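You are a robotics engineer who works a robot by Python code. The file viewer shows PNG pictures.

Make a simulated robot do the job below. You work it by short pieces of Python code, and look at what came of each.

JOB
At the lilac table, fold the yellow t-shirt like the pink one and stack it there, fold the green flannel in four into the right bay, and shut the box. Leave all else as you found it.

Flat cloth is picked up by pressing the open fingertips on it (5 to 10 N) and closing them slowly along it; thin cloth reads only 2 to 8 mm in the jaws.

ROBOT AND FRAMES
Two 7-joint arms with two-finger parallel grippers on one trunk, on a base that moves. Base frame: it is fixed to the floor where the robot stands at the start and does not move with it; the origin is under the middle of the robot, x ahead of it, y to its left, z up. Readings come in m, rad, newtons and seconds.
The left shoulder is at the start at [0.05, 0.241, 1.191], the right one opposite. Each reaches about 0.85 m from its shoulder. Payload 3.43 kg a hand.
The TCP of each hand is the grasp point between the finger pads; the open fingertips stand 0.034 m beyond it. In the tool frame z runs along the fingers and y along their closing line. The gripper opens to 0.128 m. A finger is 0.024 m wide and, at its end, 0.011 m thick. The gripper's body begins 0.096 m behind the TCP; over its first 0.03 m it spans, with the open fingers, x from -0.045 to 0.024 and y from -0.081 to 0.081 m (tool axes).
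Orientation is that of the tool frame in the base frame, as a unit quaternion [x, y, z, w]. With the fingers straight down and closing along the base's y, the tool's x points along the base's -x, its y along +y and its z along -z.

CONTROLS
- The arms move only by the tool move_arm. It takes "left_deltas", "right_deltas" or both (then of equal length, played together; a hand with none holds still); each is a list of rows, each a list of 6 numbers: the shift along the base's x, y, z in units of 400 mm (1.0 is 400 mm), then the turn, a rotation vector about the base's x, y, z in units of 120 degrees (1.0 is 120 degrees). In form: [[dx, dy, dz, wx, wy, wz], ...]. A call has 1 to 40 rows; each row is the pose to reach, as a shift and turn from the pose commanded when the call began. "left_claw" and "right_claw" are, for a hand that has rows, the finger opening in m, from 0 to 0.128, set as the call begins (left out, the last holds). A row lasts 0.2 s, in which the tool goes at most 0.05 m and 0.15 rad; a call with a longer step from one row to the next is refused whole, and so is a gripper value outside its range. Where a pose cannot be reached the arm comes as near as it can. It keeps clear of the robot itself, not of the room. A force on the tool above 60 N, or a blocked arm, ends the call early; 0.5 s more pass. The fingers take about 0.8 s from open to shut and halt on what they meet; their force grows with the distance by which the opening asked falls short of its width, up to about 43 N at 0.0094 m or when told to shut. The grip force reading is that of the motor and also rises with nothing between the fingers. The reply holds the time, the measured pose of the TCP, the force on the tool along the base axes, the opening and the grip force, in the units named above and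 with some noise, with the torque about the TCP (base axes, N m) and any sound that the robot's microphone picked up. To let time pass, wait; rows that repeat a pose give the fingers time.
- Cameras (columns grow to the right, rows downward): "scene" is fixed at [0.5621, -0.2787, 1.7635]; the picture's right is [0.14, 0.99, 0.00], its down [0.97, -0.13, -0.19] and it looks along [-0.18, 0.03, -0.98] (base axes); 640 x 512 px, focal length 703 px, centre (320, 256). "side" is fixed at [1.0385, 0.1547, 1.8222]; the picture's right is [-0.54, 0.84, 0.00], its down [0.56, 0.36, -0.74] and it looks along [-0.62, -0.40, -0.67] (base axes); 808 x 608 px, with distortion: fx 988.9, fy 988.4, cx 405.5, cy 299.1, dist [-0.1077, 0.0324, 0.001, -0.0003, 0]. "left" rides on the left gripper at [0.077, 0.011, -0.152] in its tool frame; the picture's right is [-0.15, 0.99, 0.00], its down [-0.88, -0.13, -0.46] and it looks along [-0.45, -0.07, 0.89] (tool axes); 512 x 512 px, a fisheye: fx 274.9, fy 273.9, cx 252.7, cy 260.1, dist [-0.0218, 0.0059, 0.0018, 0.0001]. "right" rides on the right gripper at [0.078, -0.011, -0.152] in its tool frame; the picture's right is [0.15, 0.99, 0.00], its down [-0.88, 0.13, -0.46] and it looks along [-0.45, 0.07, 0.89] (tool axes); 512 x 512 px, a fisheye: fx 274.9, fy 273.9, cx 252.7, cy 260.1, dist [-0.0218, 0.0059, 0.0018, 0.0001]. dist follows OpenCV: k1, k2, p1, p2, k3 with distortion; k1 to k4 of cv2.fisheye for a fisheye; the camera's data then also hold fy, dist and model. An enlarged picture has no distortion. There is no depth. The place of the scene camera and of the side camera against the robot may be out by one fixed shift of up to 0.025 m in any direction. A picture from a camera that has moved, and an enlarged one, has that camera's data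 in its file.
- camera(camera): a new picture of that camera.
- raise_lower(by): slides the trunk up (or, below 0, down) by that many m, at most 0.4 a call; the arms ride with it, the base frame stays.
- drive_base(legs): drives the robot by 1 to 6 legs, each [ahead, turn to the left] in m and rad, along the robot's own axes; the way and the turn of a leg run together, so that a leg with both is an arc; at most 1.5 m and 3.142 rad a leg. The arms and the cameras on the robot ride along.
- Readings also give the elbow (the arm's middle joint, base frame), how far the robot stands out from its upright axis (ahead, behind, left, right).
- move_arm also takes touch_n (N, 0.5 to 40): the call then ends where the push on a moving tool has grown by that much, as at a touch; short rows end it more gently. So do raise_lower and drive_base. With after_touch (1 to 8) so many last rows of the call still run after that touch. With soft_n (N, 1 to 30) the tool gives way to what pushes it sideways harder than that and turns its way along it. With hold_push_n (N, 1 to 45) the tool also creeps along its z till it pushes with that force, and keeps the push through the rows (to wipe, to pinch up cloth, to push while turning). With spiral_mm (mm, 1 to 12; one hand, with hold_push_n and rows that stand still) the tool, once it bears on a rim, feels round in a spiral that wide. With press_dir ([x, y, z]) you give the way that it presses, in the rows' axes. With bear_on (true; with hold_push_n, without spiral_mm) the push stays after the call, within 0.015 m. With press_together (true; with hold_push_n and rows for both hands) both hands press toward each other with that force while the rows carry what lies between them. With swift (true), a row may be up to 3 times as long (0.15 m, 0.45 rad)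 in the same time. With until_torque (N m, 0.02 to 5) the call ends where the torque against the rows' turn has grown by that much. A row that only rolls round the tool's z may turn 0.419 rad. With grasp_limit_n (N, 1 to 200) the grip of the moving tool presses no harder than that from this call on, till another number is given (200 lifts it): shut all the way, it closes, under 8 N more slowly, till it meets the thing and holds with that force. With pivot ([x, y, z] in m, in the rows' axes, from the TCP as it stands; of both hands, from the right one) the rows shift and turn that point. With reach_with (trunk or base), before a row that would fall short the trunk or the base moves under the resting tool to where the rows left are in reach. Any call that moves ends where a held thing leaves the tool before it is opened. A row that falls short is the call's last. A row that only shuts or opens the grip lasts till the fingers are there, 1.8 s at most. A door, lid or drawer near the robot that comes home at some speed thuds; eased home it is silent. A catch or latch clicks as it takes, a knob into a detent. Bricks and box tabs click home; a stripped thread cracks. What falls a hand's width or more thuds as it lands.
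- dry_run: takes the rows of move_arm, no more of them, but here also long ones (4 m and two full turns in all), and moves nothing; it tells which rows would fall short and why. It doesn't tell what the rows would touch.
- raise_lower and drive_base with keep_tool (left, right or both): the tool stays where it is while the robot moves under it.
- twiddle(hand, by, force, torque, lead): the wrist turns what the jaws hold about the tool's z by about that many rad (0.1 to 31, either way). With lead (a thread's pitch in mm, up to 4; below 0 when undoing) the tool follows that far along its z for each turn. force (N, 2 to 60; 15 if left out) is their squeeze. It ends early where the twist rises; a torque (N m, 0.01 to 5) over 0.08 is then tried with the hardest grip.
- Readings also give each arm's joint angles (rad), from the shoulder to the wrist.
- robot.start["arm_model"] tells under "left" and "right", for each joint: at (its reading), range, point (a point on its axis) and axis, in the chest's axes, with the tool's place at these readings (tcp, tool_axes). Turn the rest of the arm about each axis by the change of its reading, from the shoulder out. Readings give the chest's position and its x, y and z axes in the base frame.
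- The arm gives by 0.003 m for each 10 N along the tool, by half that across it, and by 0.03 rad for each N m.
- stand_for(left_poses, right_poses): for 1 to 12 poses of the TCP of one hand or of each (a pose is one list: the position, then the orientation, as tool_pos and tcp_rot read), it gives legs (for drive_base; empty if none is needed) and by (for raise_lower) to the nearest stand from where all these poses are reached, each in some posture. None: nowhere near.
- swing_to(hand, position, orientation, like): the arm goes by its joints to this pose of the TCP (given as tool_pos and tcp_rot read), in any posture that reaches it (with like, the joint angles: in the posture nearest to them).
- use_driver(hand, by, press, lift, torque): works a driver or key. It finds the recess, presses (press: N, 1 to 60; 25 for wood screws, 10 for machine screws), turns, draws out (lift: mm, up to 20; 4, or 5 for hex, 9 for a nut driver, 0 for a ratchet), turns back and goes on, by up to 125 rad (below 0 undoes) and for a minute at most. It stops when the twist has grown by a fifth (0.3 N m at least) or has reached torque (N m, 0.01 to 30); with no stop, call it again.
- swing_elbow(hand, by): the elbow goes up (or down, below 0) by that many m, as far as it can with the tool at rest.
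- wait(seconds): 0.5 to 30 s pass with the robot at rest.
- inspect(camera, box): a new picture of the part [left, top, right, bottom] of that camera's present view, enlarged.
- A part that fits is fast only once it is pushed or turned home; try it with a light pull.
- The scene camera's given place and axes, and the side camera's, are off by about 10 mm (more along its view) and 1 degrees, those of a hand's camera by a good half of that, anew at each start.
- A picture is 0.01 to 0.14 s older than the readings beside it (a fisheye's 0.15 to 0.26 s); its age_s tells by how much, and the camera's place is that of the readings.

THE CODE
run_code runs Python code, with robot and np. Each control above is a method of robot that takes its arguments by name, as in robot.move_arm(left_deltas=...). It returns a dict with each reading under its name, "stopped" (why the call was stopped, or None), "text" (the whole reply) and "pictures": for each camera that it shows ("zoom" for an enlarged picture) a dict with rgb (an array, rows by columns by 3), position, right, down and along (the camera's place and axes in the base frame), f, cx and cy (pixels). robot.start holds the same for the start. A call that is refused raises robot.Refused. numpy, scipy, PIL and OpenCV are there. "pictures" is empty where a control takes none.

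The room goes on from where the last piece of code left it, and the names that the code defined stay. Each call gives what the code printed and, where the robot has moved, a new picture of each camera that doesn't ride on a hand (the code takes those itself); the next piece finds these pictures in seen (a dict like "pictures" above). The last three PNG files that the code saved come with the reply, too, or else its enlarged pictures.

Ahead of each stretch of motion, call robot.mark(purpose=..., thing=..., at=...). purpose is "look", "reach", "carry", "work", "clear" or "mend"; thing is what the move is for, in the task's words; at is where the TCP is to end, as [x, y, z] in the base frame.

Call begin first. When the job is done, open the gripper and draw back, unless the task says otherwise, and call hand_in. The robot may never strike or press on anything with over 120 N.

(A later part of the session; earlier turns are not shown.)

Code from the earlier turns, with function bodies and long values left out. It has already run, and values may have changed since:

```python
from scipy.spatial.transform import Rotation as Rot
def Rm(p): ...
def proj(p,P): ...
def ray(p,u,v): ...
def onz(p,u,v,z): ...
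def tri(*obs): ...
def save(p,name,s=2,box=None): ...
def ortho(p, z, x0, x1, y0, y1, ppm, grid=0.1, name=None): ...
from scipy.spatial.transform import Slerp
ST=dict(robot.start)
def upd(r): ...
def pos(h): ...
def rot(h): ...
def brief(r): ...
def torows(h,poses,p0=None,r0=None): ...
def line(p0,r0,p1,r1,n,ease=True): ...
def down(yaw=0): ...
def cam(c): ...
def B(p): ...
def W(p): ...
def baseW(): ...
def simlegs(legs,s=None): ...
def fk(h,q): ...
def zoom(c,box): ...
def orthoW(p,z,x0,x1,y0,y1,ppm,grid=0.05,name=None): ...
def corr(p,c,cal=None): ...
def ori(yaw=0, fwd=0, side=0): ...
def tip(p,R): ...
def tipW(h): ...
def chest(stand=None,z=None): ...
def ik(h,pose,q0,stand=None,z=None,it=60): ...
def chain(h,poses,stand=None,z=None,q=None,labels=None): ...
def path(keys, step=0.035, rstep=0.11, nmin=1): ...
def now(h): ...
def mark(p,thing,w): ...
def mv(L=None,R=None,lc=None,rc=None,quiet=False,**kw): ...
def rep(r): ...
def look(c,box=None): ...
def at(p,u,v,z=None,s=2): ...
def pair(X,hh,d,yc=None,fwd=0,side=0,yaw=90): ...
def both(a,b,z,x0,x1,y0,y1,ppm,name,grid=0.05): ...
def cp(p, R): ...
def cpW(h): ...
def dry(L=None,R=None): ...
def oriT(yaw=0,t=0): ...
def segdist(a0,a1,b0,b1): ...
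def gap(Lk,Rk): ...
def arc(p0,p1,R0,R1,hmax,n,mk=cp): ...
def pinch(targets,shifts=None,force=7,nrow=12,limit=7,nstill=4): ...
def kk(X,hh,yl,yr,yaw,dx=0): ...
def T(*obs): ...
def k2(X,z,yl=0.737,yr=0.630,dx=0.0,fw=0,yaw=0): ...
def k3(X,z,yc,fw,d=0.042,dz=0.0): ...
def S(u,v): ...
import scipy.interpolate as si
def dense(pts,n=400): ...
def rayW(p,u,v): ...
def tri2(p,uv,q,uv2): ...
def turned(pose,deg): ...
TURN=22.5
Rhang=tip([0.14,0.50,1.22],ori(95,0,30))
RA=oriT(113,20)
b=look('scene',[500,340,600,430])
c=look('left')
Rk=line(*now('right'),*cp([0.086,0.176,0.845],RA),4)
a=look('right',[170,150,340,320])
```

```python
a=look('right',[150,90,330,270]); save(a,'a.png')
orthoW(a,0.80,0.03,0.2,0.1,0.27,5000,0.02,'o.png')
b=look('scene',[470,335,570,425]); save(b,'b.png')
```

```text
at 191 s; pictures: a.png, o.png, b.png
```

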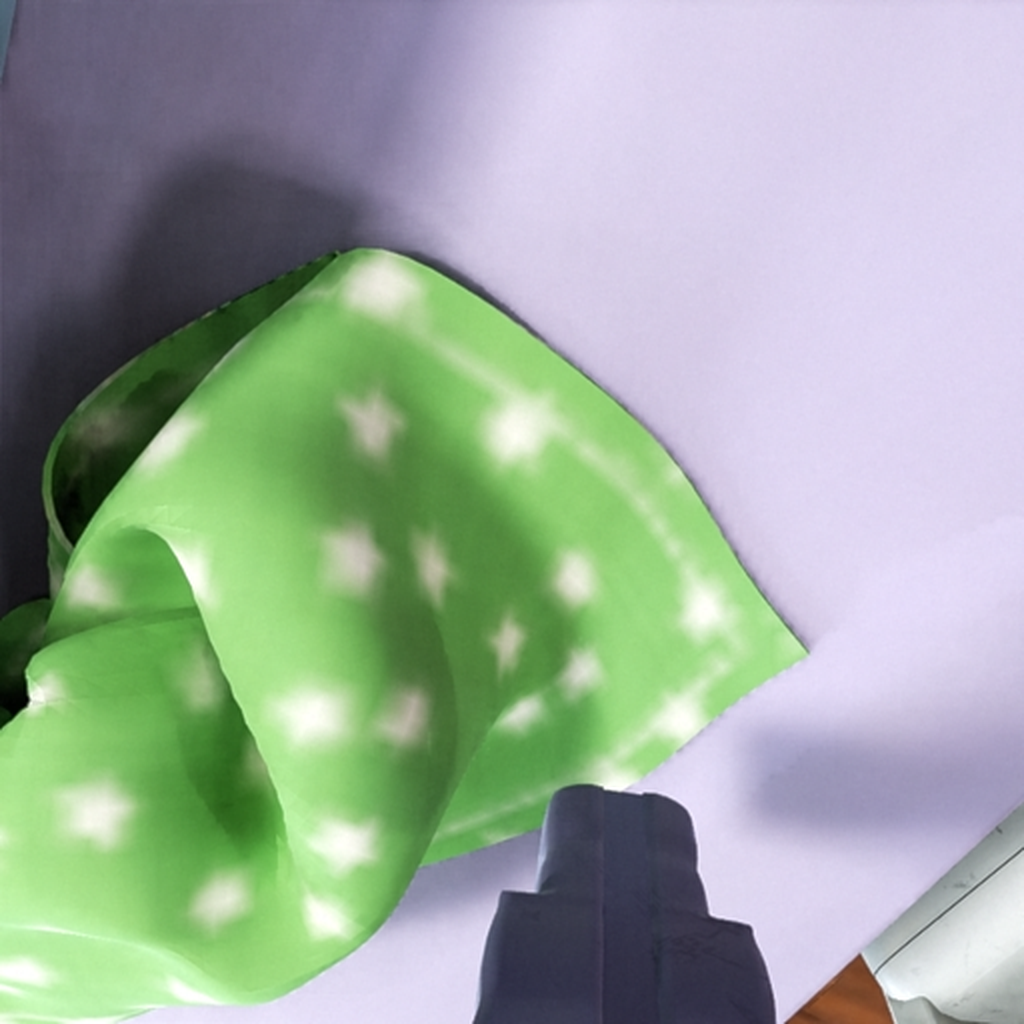

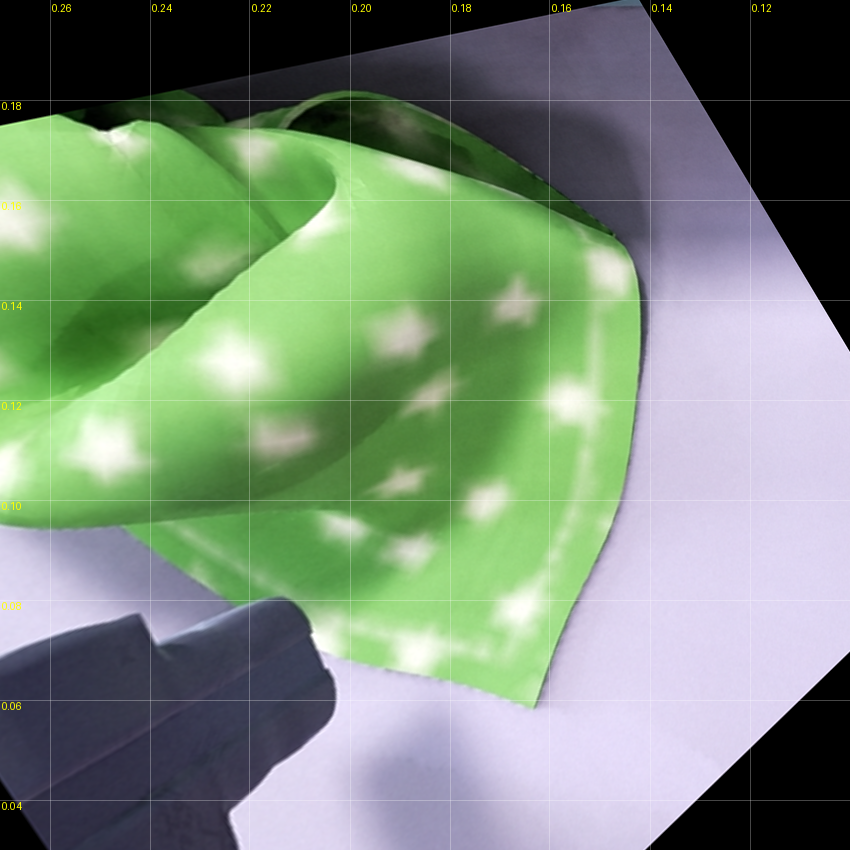

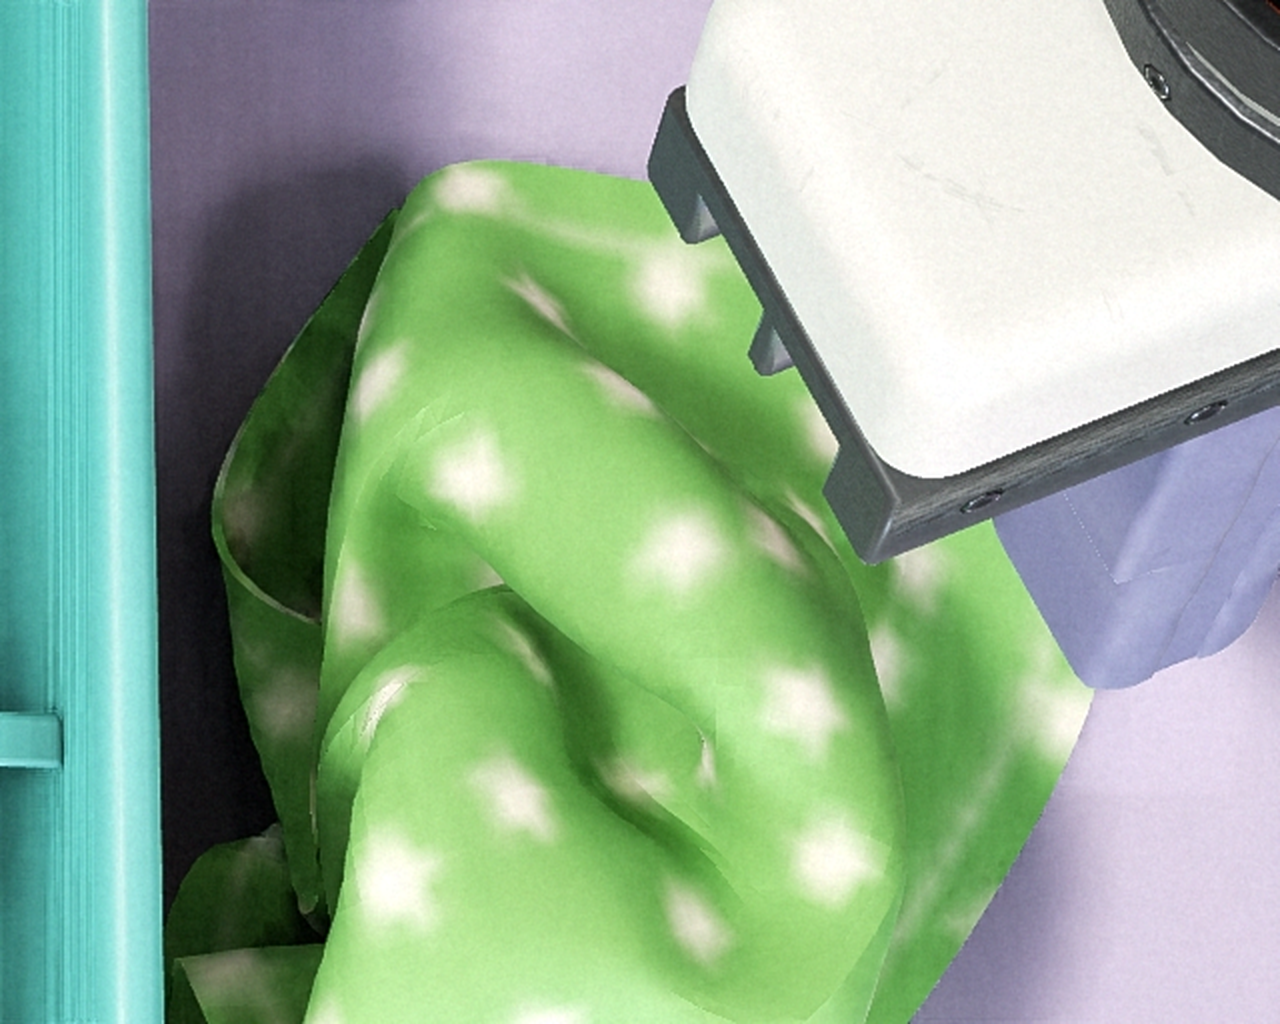

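```python
RA=oriT(74,6)
t1=tip([0.0955,0.1645,0.832],RA); t2=tip([0.0955,0.1645,0.808],RA)
Rk=line(*now('right'),*t1,7)
if dry(None,Rk+line(*t1,*tip([0.0955,0.1645,0.80],RA),2)):
    mark('mend','green flannel',[0.0955,0.1645,0.803])
    mv(None,Rk,rc=0.055,grasp_limit_n=200)
    pinch({'right':t2},force=8,nrow=14,limit=7,nstill=4)
    a=look('right',[170,150,340,320]); save(a,'a.png')
```

```text
dry: every row is in reach
t 192.8 stopped None base [-0.168  0.406 -2.617] chest z 1.1897
   left tip [0.2472 0.5526 0.9697] F [0.6 0.8 1. ] w 0.0495 g 0.1 q [ 1.13  1.02 -1.22  1.52  2.39 -1.46 -1.54]
   right tip [0.0947 0.1646 0.8317] F [-0.3  0.1  0.7] w 0.0554 g 0.0 q [ 1.03  1.27 -1.41  2.48  1.2  -1.37 -0.12]
   * right joints allow a turn about the tool's z of [3.142, -2.793]
pressed None {'right': (array([0.093 , 0.1531, 0.8021]), [0.4, 1.1, 2.1])}
t 201.4 stopped None base [-0.168  0.406 -2.617] chest z 1.1897
   left tip [0.2471 0.5528 0.9698] F [0.5 0.8 1. ] w 0.0495 g 0.2 q [ 1.13  1.02 -1.22  1.52  2.39 -1.46 -1.54]
   right tip [0.0966 0.1645 0.803 ] F [ 1.  -2.1  7.6] w 0.0039 g 8.6 q [ 0.96  1.25 -1.44  2.42  1.12 -1.32 -0.14]
   * left_mean force [0.58, -0.79, 0.98]
   * right_mean force [-2.2, -0.47, 7.99]
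   * right joints allow a turn about the tool's z of [3.142, -2.793]
{'right': array([0.0933, 0.153 , 0.8017])}
at 202 s; pictures: scene, side, a.png
```

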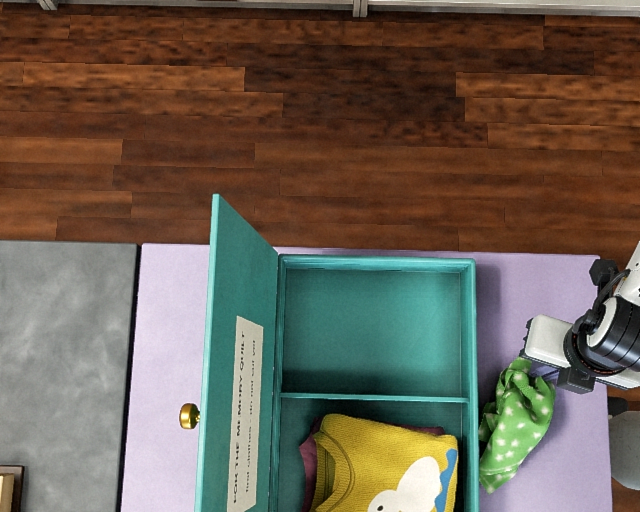

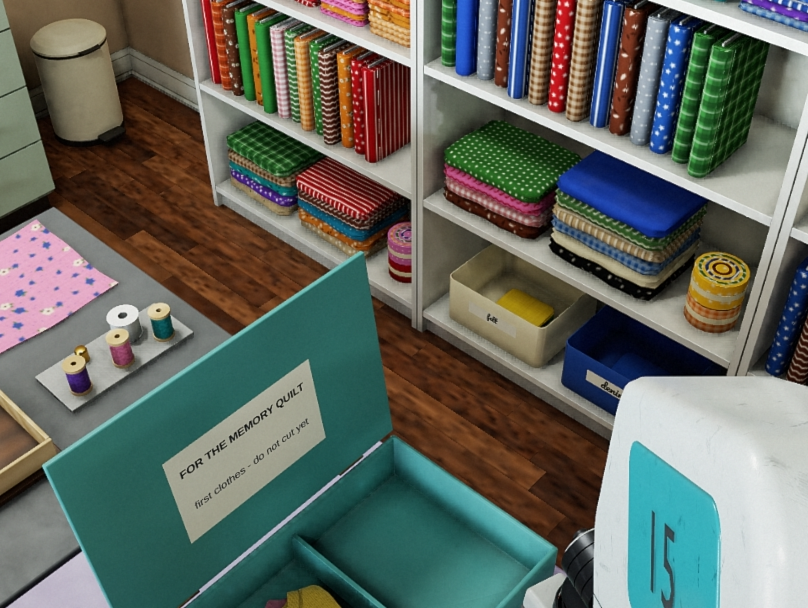

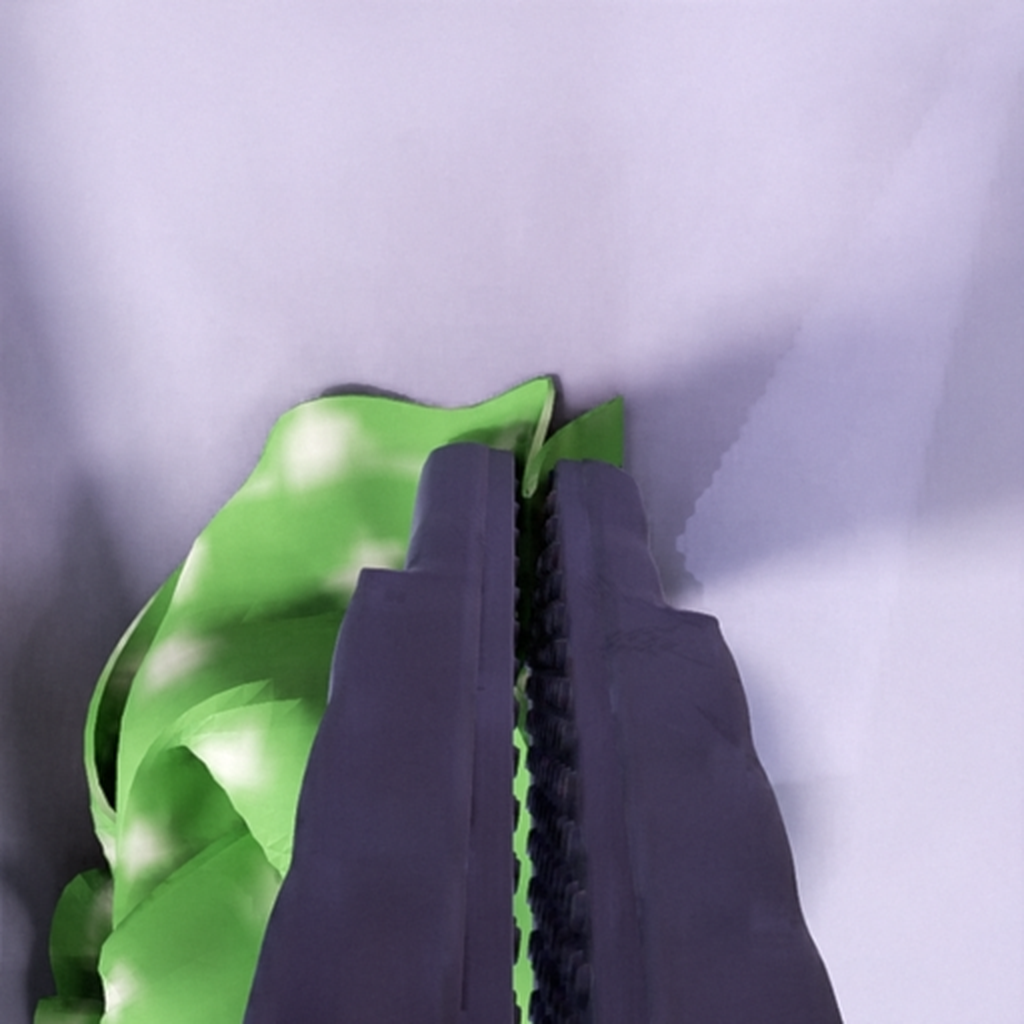

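```python
def spline(keys,n,ease=0.5):
    P=np.array([k[0] for k in keys]); Rs=Rot.concatenate([k[1] for k in keys])
    d=np.r_[0,np.cumsum([np.linalg.norm(P[i+1]-P[i])+0.15*(Rs[i].inv()*Rs[i+1]).magnitude()+1e-6 for i in range(len(P)-1)])]
    f=si.PchipInterpolator(d,P); sl=Slerp(d,Rs)
    u=np.arange(1,n+1)/n; u=(1-ease)*u+ease*(0.5-0.5*np.cos(np.pi*u))
    s=np.clip(u*d[-1],0,d[-1])
    return [(f(x),sl(x)) for x in s]
Rh0=turned(Rhang,-TURN); print(W(Rh0[0]+Rh0[1].apply([0,0,0.034])))
Rk=spline([now('right'),tip([0.108,0.20,0.94],oriT(74,14)),tip([0.125,0.28,1.11],oriT(74,24)),Rh0],20)
if dry(None,Rk):
    mark('carry','green flannel',[0.15,0.378,1.22])
    mv(None,Rk,rc=0.0,grasp_limit_n=25)
    save(look('left'),'l.png'); save(look('right'),'r.png')
```

```text
[0.1525 0.3752 1.22  ]
dry: right hand would fall short: row 7 (row 7: joint 4 at its end (1 is at the shoulder); short by 0.027 m and 0.035 rad; another posture of the arm reaches the last pose; with reach_with the robot looks for a place from which the rows are in reach)
at 202 s; pictures: scene, side
```

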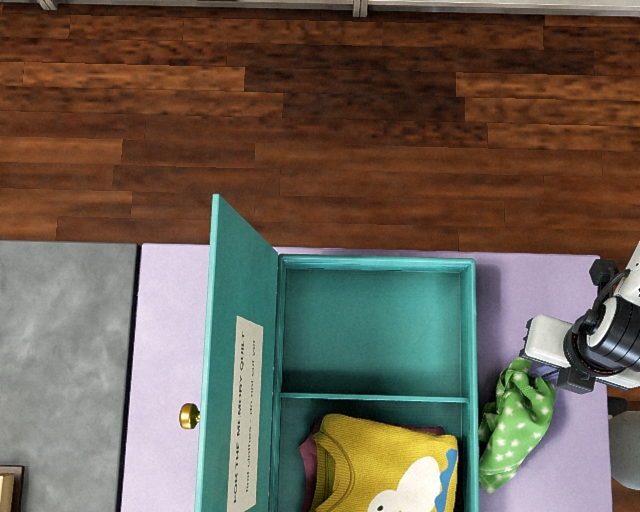

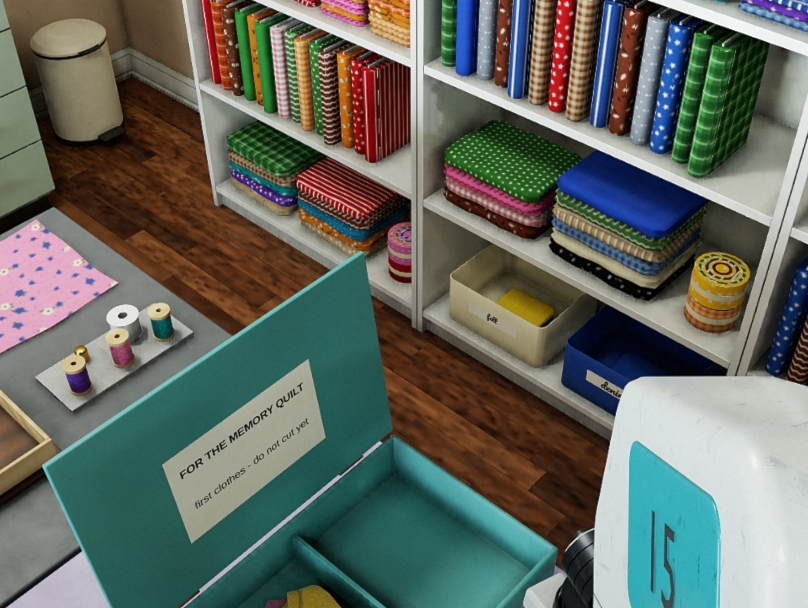

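```python
Rk=spline([now('right'),tip([0.125,0.195,0.875],ori(74,-6,8)),tip([0.145,0.24,0.98],ori(74,-8,12)),tip([0.148,0.30,1.11],ori(74,0,20)),Rh0],20)
if dry(None,Rk):
    mark('carry','green flannel',[0.15,0.378,1.22])
    mv(None,Rk,rc=0.0,grasp_limit_n=25)
    save(look('left'),'l.png'); save(look('right'),'r.png')
```

```text
dry: every row is in reach
t 205.9 stopped None base [-0.168  0.406 -2.617] chest z 1.1898
   left tip [0.2472 0.5524 0.9697] F [1.1 0.5 1.7] w 0.0495 g 0.0 q [ 1.13  1.02 -1.22  1.52  2.39 -1.46 -1.54]
   right tip [0.1509 0.3757 1.2175] F [ 1.3 -1.8 -2. ] w 0.0035 g 23.5 q [ 1.87  0.57 -0.92  2.02  2.   -1.65  0.34]
   * right joints allow a turn about the tool's z of [3.316, -3.316]
at 208 s; pictures: scene, side, l.png, r.png
```

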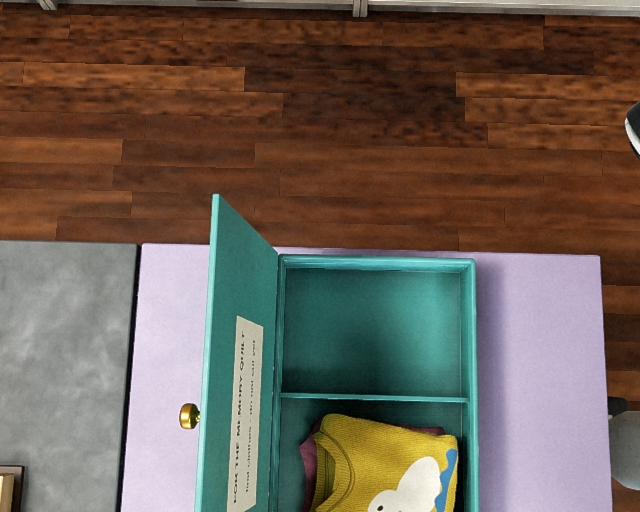

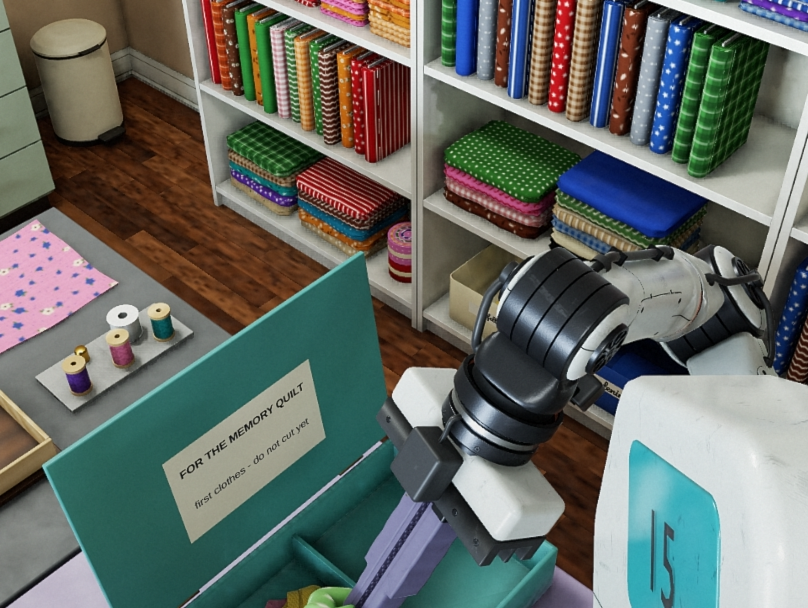

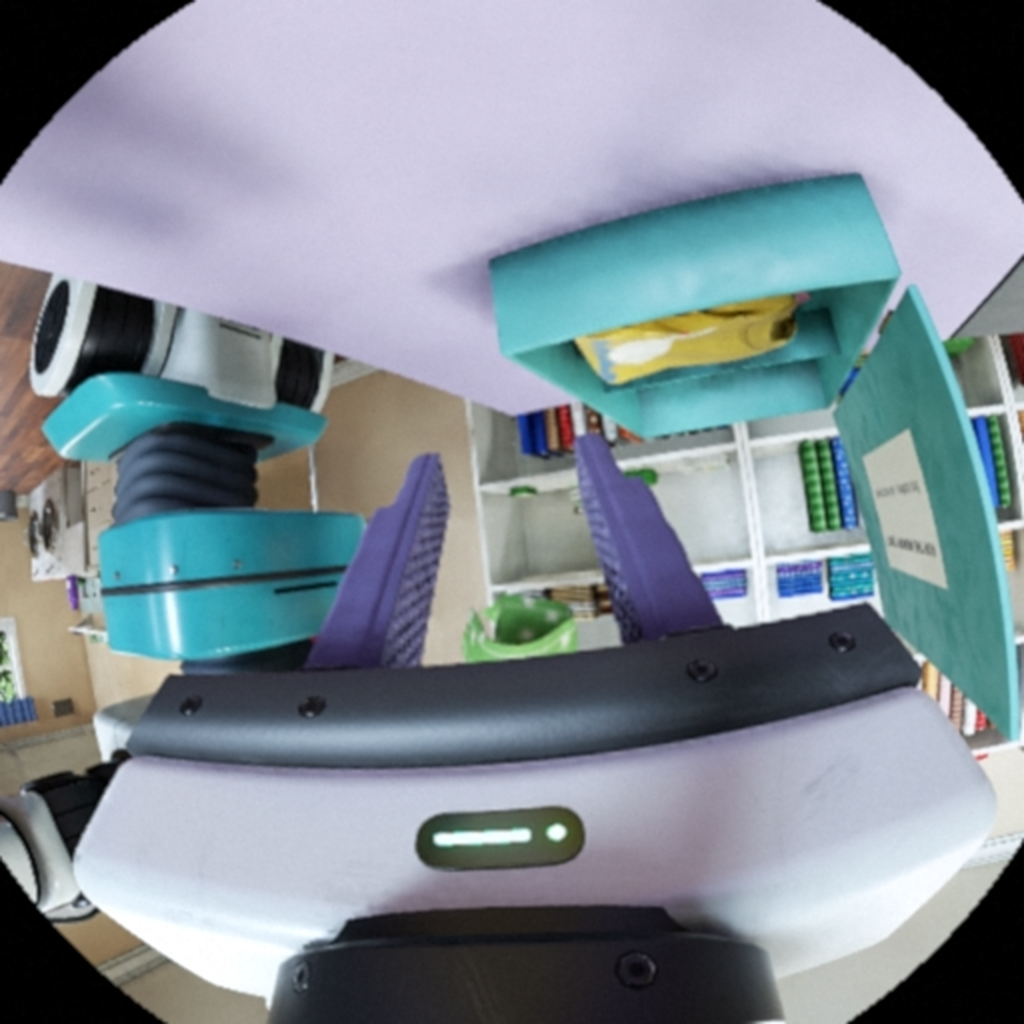

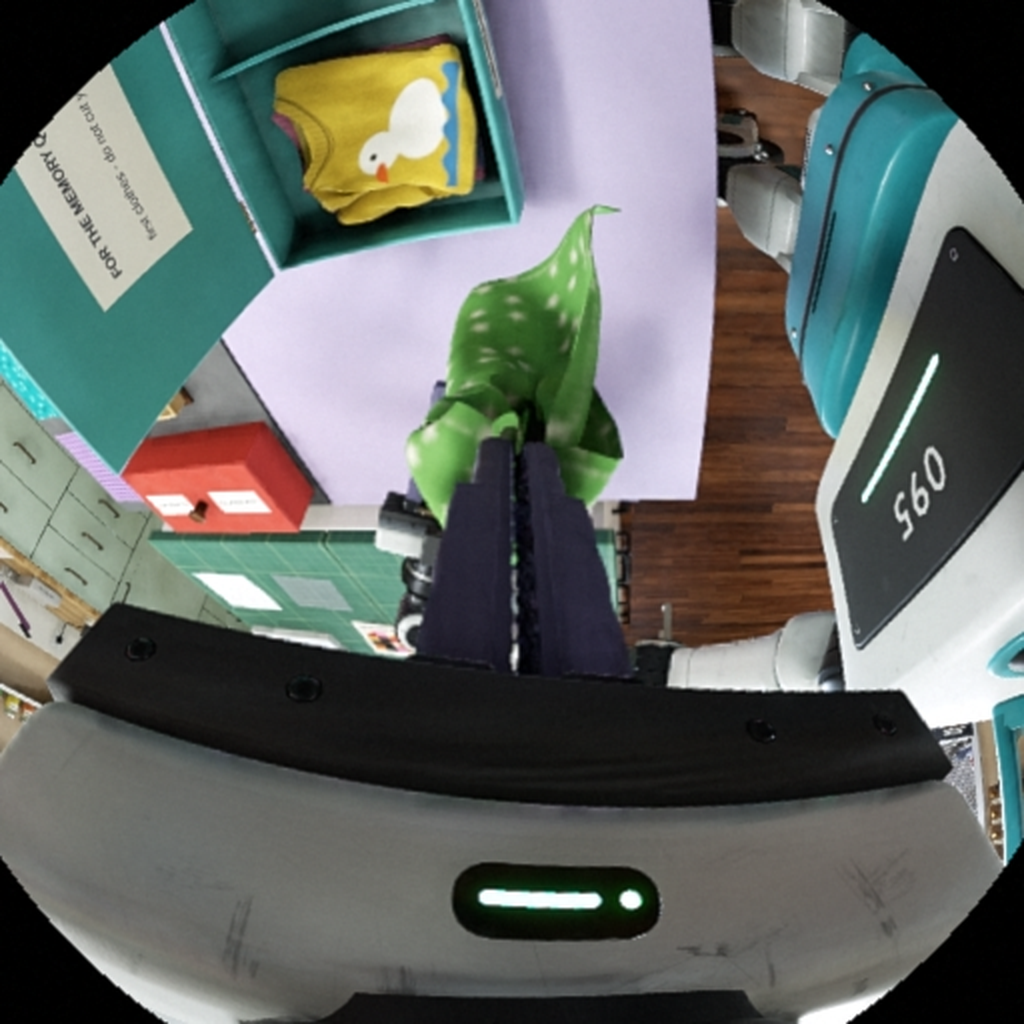

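```python
a=look('right',[175,90,345,270]); save(a,'a.png')
b=look('left',[220,275,300,345]); save(b,'b.png')
c=look('side',[250,520,400,608]); save(c,'c.png')
print(T((look('left'),520,596),(look('right'),520,300)))
```

```text
(array([0.1786, 0.4211, 1.0295]), [0.003, 0.003])
at 208 s; pictures: a.png, b.png, c.png
```

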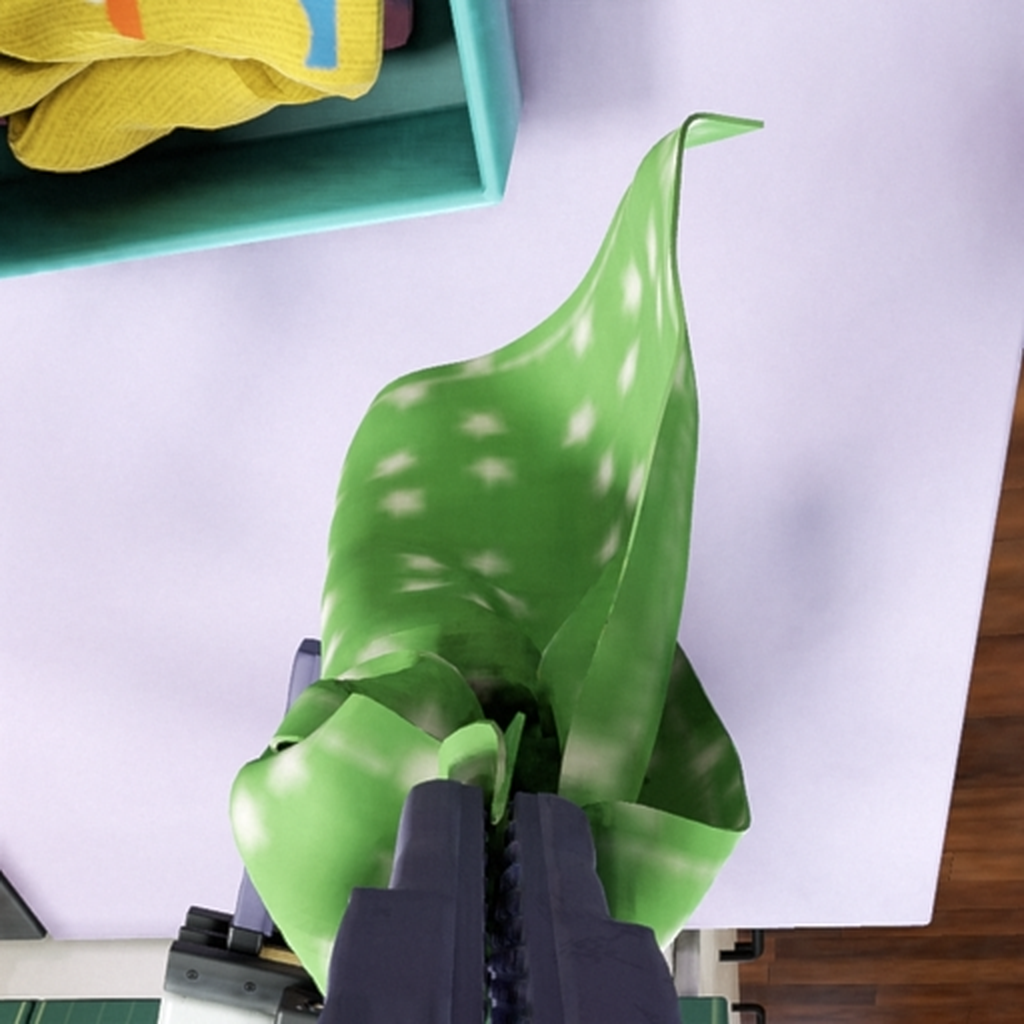

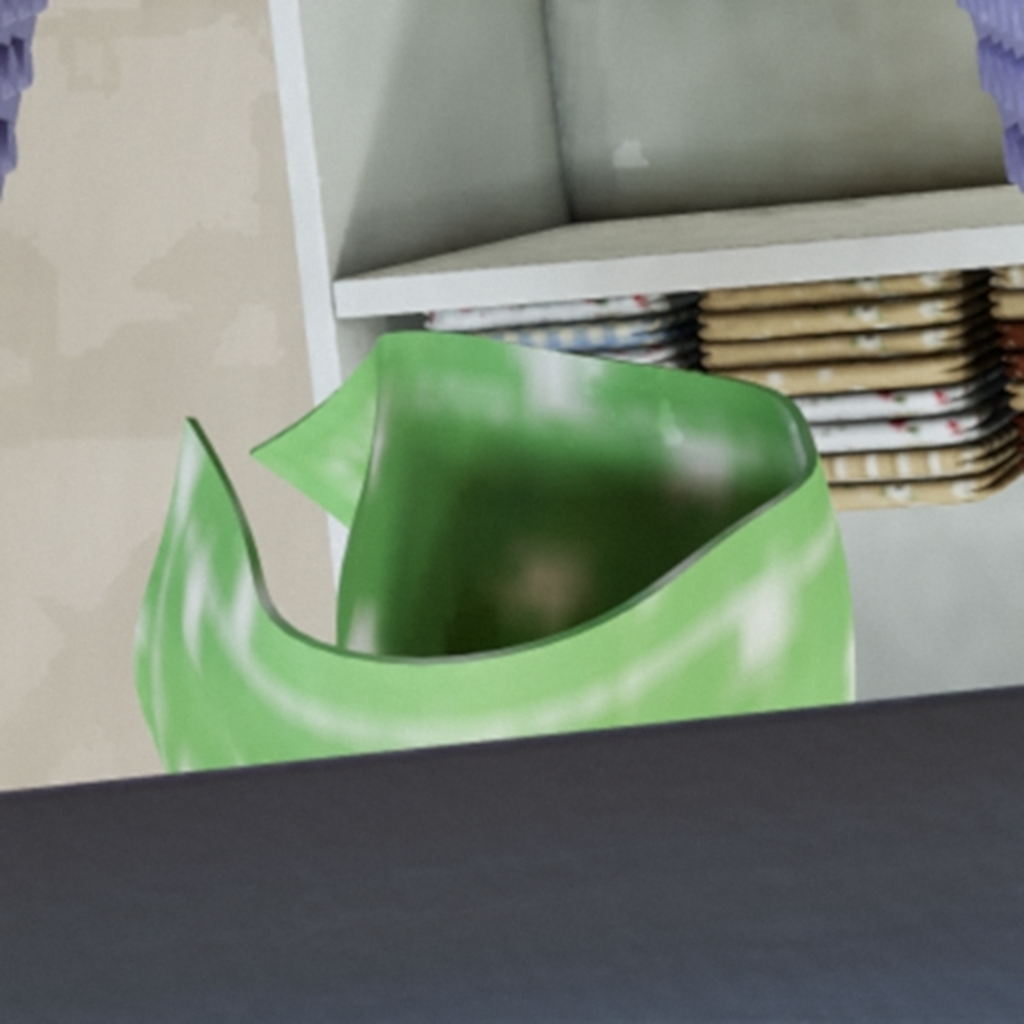

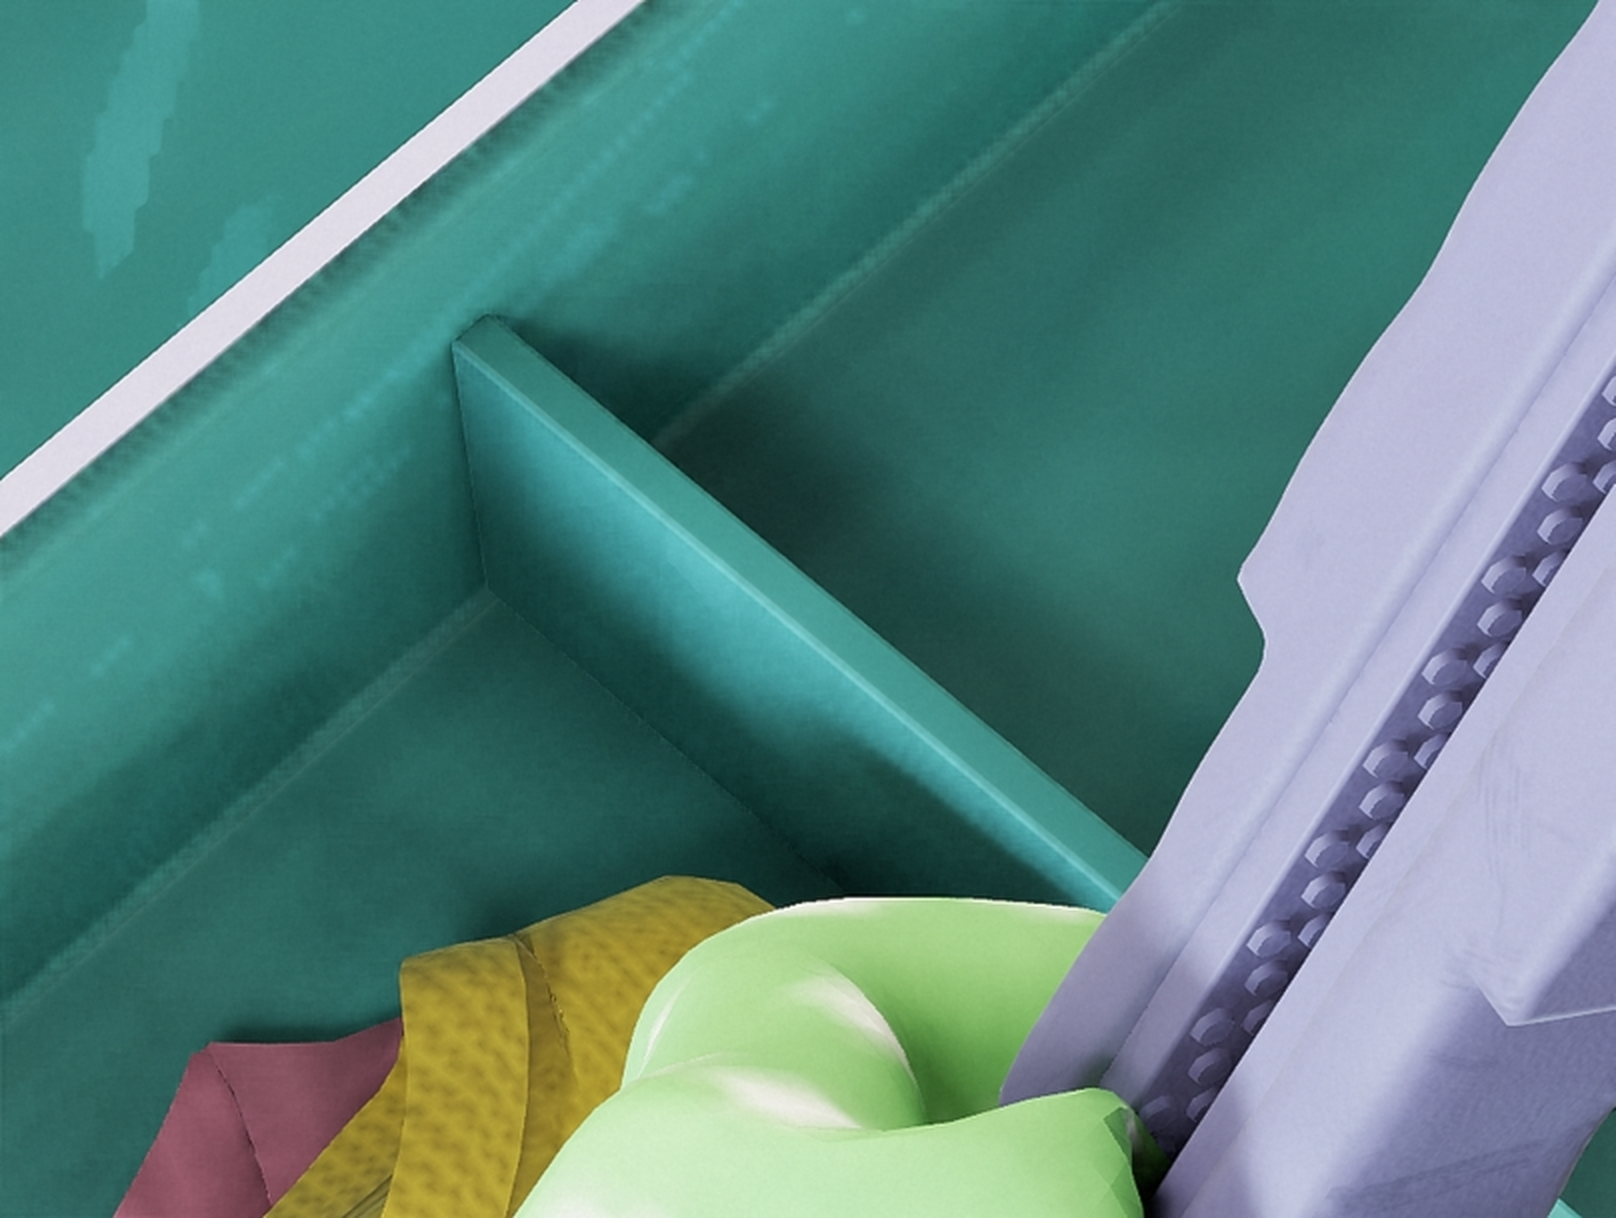

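```python
print('C',T((a,763,124),(b,252,452)))
print(T((a,690,118),(b,382,335)), T((a,385,388),(b,790,400)), T((a,405,393),(b,700,460)), T((a,478,365),(b,550,385)))
for z in (1.0,1.01,1.02,1.03,1.04): print(z, at(b,190,418,z), at(b,265,600,z+0.02))
print(W(b['position']))
hb,ha=b,a
```

```text
C (array([0.1092, 0.3508, 1.0477]), [0.0005, 0.0005])
(array([0.127 , 0.3514, 1.0342]), [0.0038, 0.0038]) (array([0.2035, 0.4021, 1.039 ]), [0.0014, 0.0014]) (array([0.1947, 0.4013, 1.045 ]), [0.001, 0.001]) (array([0.1777, 0.4013, 1.0359]), [0.0005, 0.0005])
1.0 [0.3291 0.7323 1.    ] [0.2645 0.6201 1.02  ]
1.01 [0.2755 0.6427 1.01  ] [0.2314 0.5628 1.03  ]
1.02 [0.2219 0.5531 1.02  ] [0.1983 0.5054 1.04  ]
1.03 [0.1683 0.4635 1.03  ] [0.1652 0.448  1.05  ]
1.04 [0.1146 0.3739 1.04  ] [0.1322 0.3907 1.06  ]
[0.3332 0.7392 0.9992]
at 208 s; pictures: none, as the robot has not moved
```

```python
def carry_pic(p,h0,h1):
    q=dict(p); dR=h1[1]*h0[1].inv()
    q['position']=h1[0]+dR.apply(np.array(p['position'])-h0[0])
    for k in ('right','down','along'): q[k]=dR.apply(np.array(p[k]))
    return q
h0=now('right')
mark('carry','green flannel',[0.14,0.50,1.22])
r=robot.drive_base(legs=[[0.0,float(np.radians(TURN))]]); upd(r); rep(r)
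b=look('left',[220,275,300,345]); save(b,'b.png')
save(look('right'),'r.png')
```

```text
t 210.4 stopped None base [-0.171  0.407 20.703] chest z 1.1898
   left tip [0.157  0.7056 0.9698] F [1.9 1.3 1.1] w 0.0495 g 0.0 q [ 1.13  1.02 -1.22  1.52  2.39 -1.46 -1.54]
   right tip [0.1391 0.5047 1.2165] F [ 0.2 -0.5 -0.7] w 0.0031 g 24.0 q [ 1.87  0.58 -0.92  2.02  2.   -1.65  0.34]
at 212 s; pictures: scene, side, b.png, r.png
```

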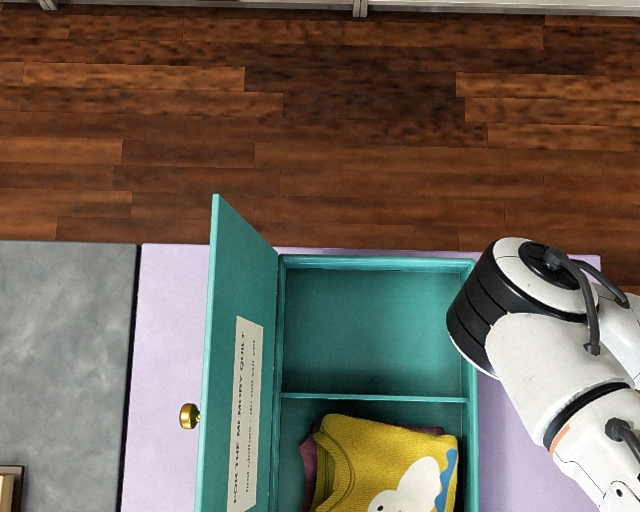

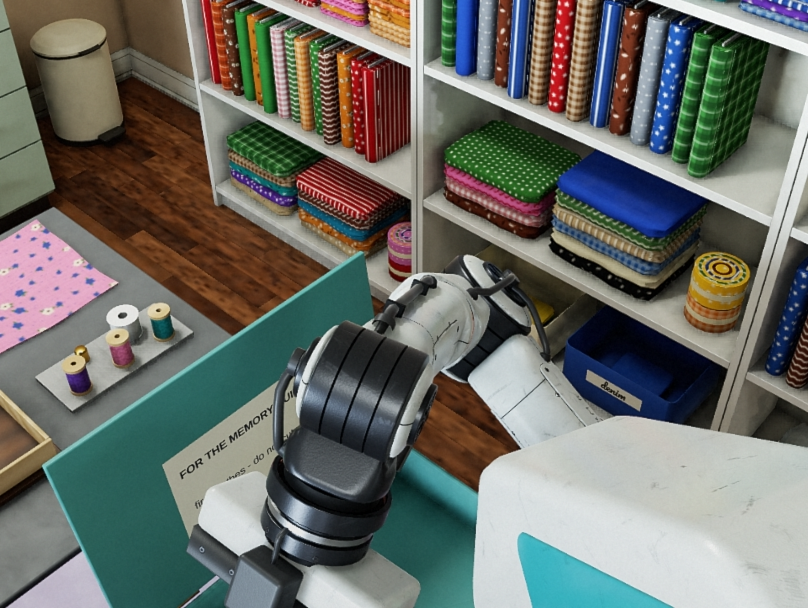

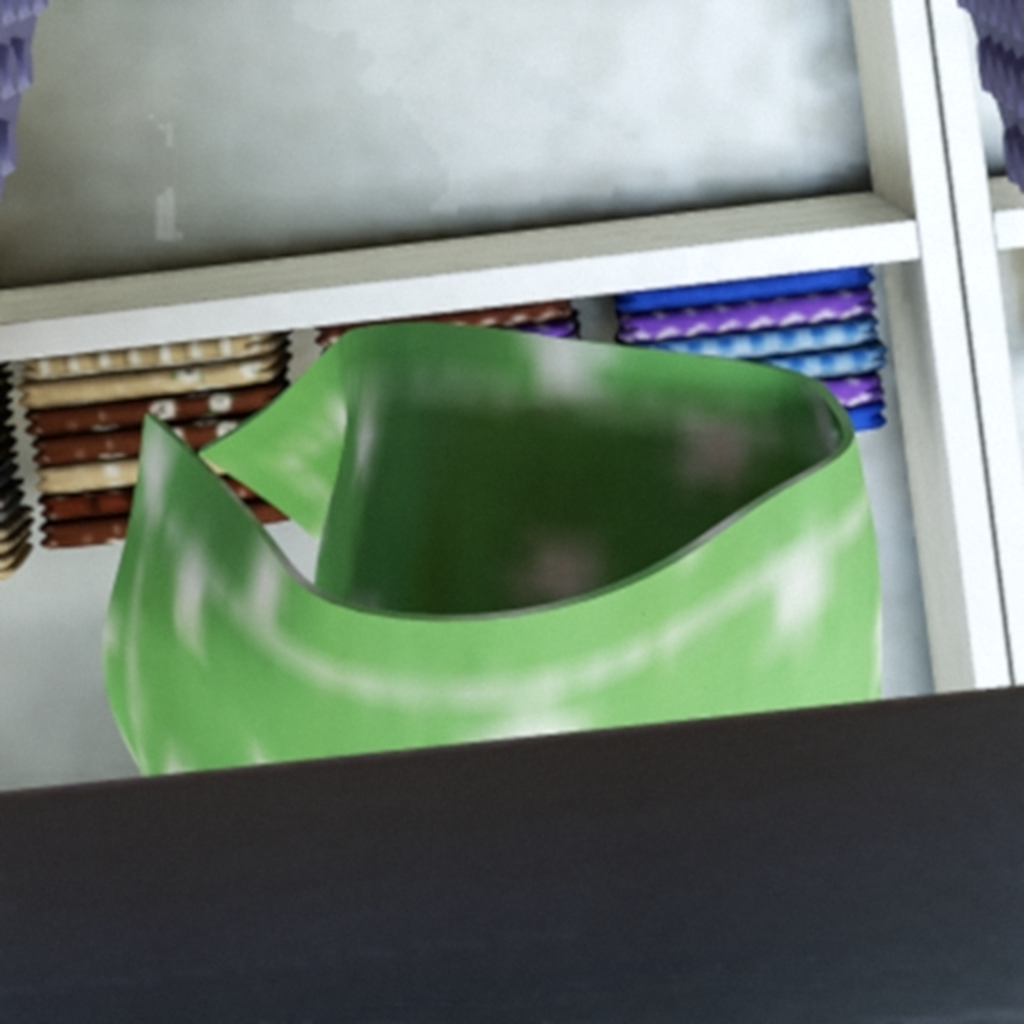

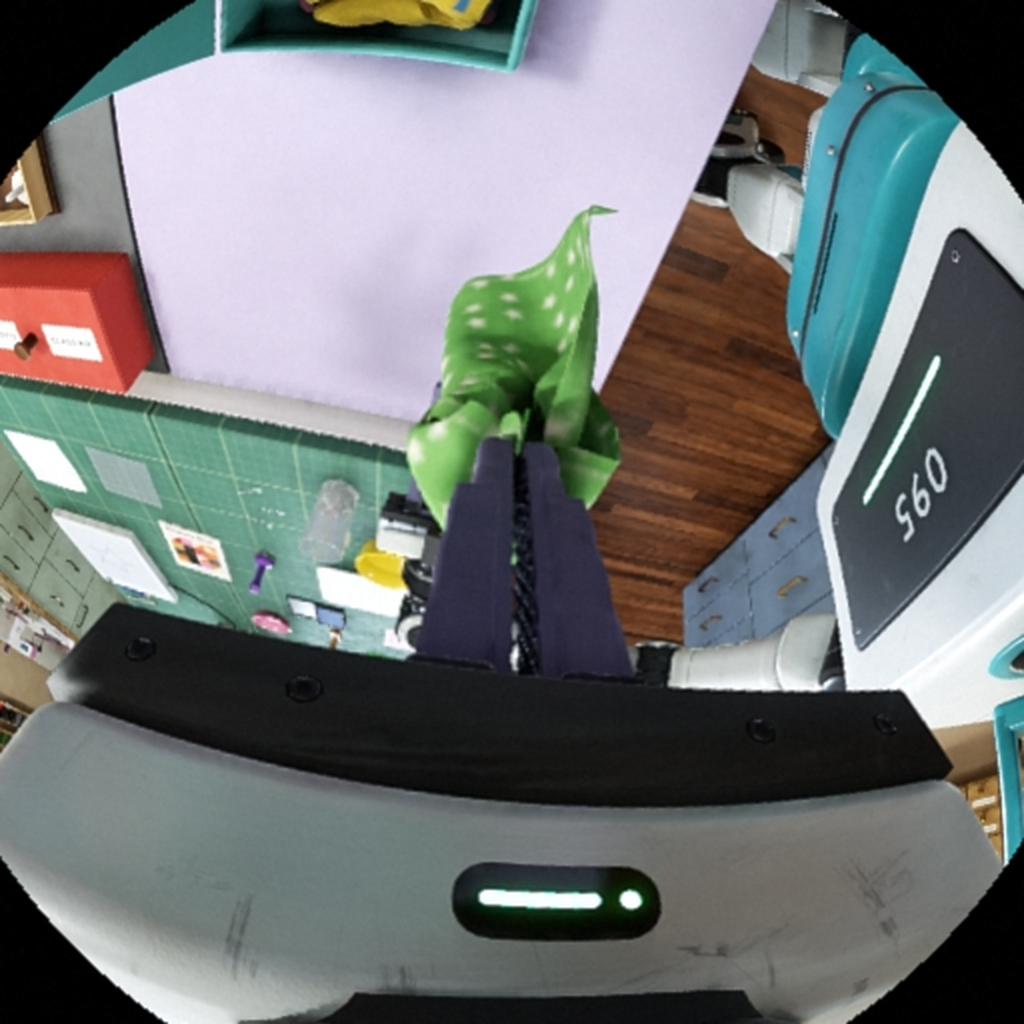

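```python
def Rz(d): return Rot.from_euler('z',d,degrees=True)
h1=now('right'); b1=b
Rt=tip([0.25,0.57,1.17],Rz(-80)*h1[1])
Lt=tip([0.205,0.685,0.985],oriT(-50,88))
Rk=line(*now('right'),*Rt,18); Lk=line(*now('left'),*Lt,18)
chain('right',Rk[5::6]); chain('left',Lk[5::6]+[tip([0.29,0.61,0.99],oriT(-50,100))])
print(np.round(gap(Lk,Rk),2)); dry(Lk,Rk)
```

```text
r 0 [ 2.1   0.58 -1.23  2.03  1.91 -1.5   0.7 ] err 0.000 elbow [0.23 0.14 1.33]
r 1 [ 2.28  0.38 -1.51  1.91  1.79 -1.51  1.25] err 0.000 elbow [0.2  0.19 1.38]
r 2 [ 2.34  0.17 -1.67  1.71  1.8  -1.56  1.57] err 0.000 elbow [0.18 0.25 1.4 ]
l 0 [ 0.74  1.05 -0.8   1.63  2.36 -1.32 -1.47] err 0.000 elbow [-0.19  0.94  1.07]
l 1 [ 0.23  0.91 -0.3   1.78  2.25 -1.12 -1.39] err 0.000 elbow [-0.24  0.9   1.01]
l 2 [-0.01  0.67 -0.03  1.89  2.09 -1.03 -1.3 ] err 0.000 elbow [-0.26  0.84  0.95]
l 3 [ 0.17  0.28 -0.16  1.66  1.96 -1.03 -1.43] err 0.000 elbow [-0.17  0.75  0.9 ]
[0.36 0.35 0.35 0.34 0.33 0.33 0.32 0.31 0.31 0.3  0.29 0.29 0.28 0.28 0.27 0.27 0.26 0.26]
dry: every row is in reach
at 213 s; pictures: scene, side
```

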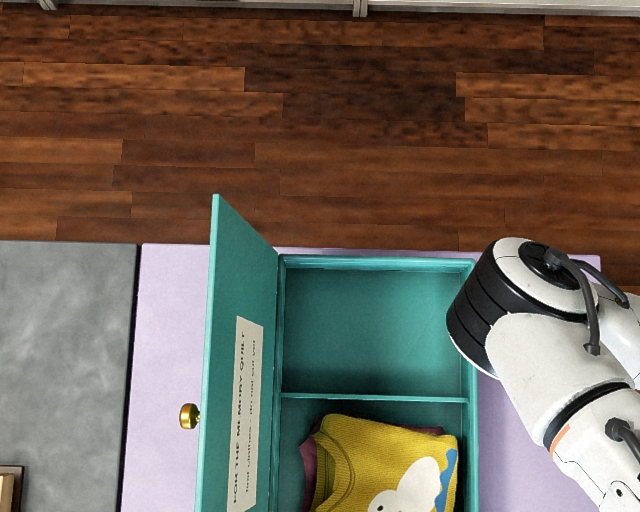

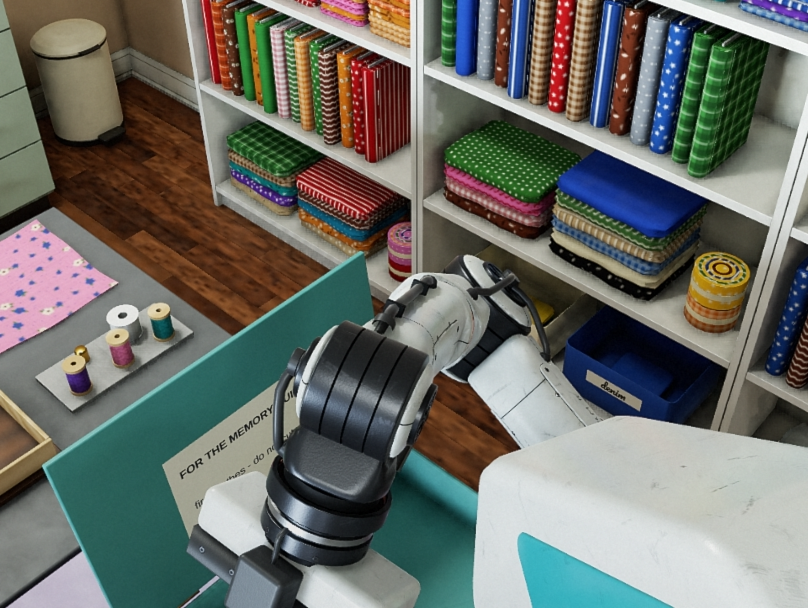

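```python
mark('reach','green flannel',[0.29,0.61,0.99])
mv(Lk,Rk)
l=look('left'); save(l,'l.png')
b=look('left',[175,190,335,345]); save(b,'b.png')
a=look('right',[175,90,345,270]); save(a,'a.png')
```

```text
t 217.2 stopped None base [-0.171  0.407 20.817] chest z 1.1903
   left tip [0.2046 0.6852 0.9846] F [ 1.1  0.1 -1.5] w 0.0495 g 0.1 q [ 0.3   1.17 -0.71  1.88  2.86 -0.68 -1.87]
   right tip [0.2498 0.5698 1.1697] F [-1.  -2.8 -1.1] w 0.0031 g 23.6 q [ 2.15  0.18 -1.47  1.71  1.64 -1.74  1.6 ]
   * left joints allow a turn about the tool's z of [1.745, -4.887]
   * right joints allow a turn about the tool's z of [1.396, -4.538]
at 218 s; pictures: scene, side, l.png, b.png, a.png
```

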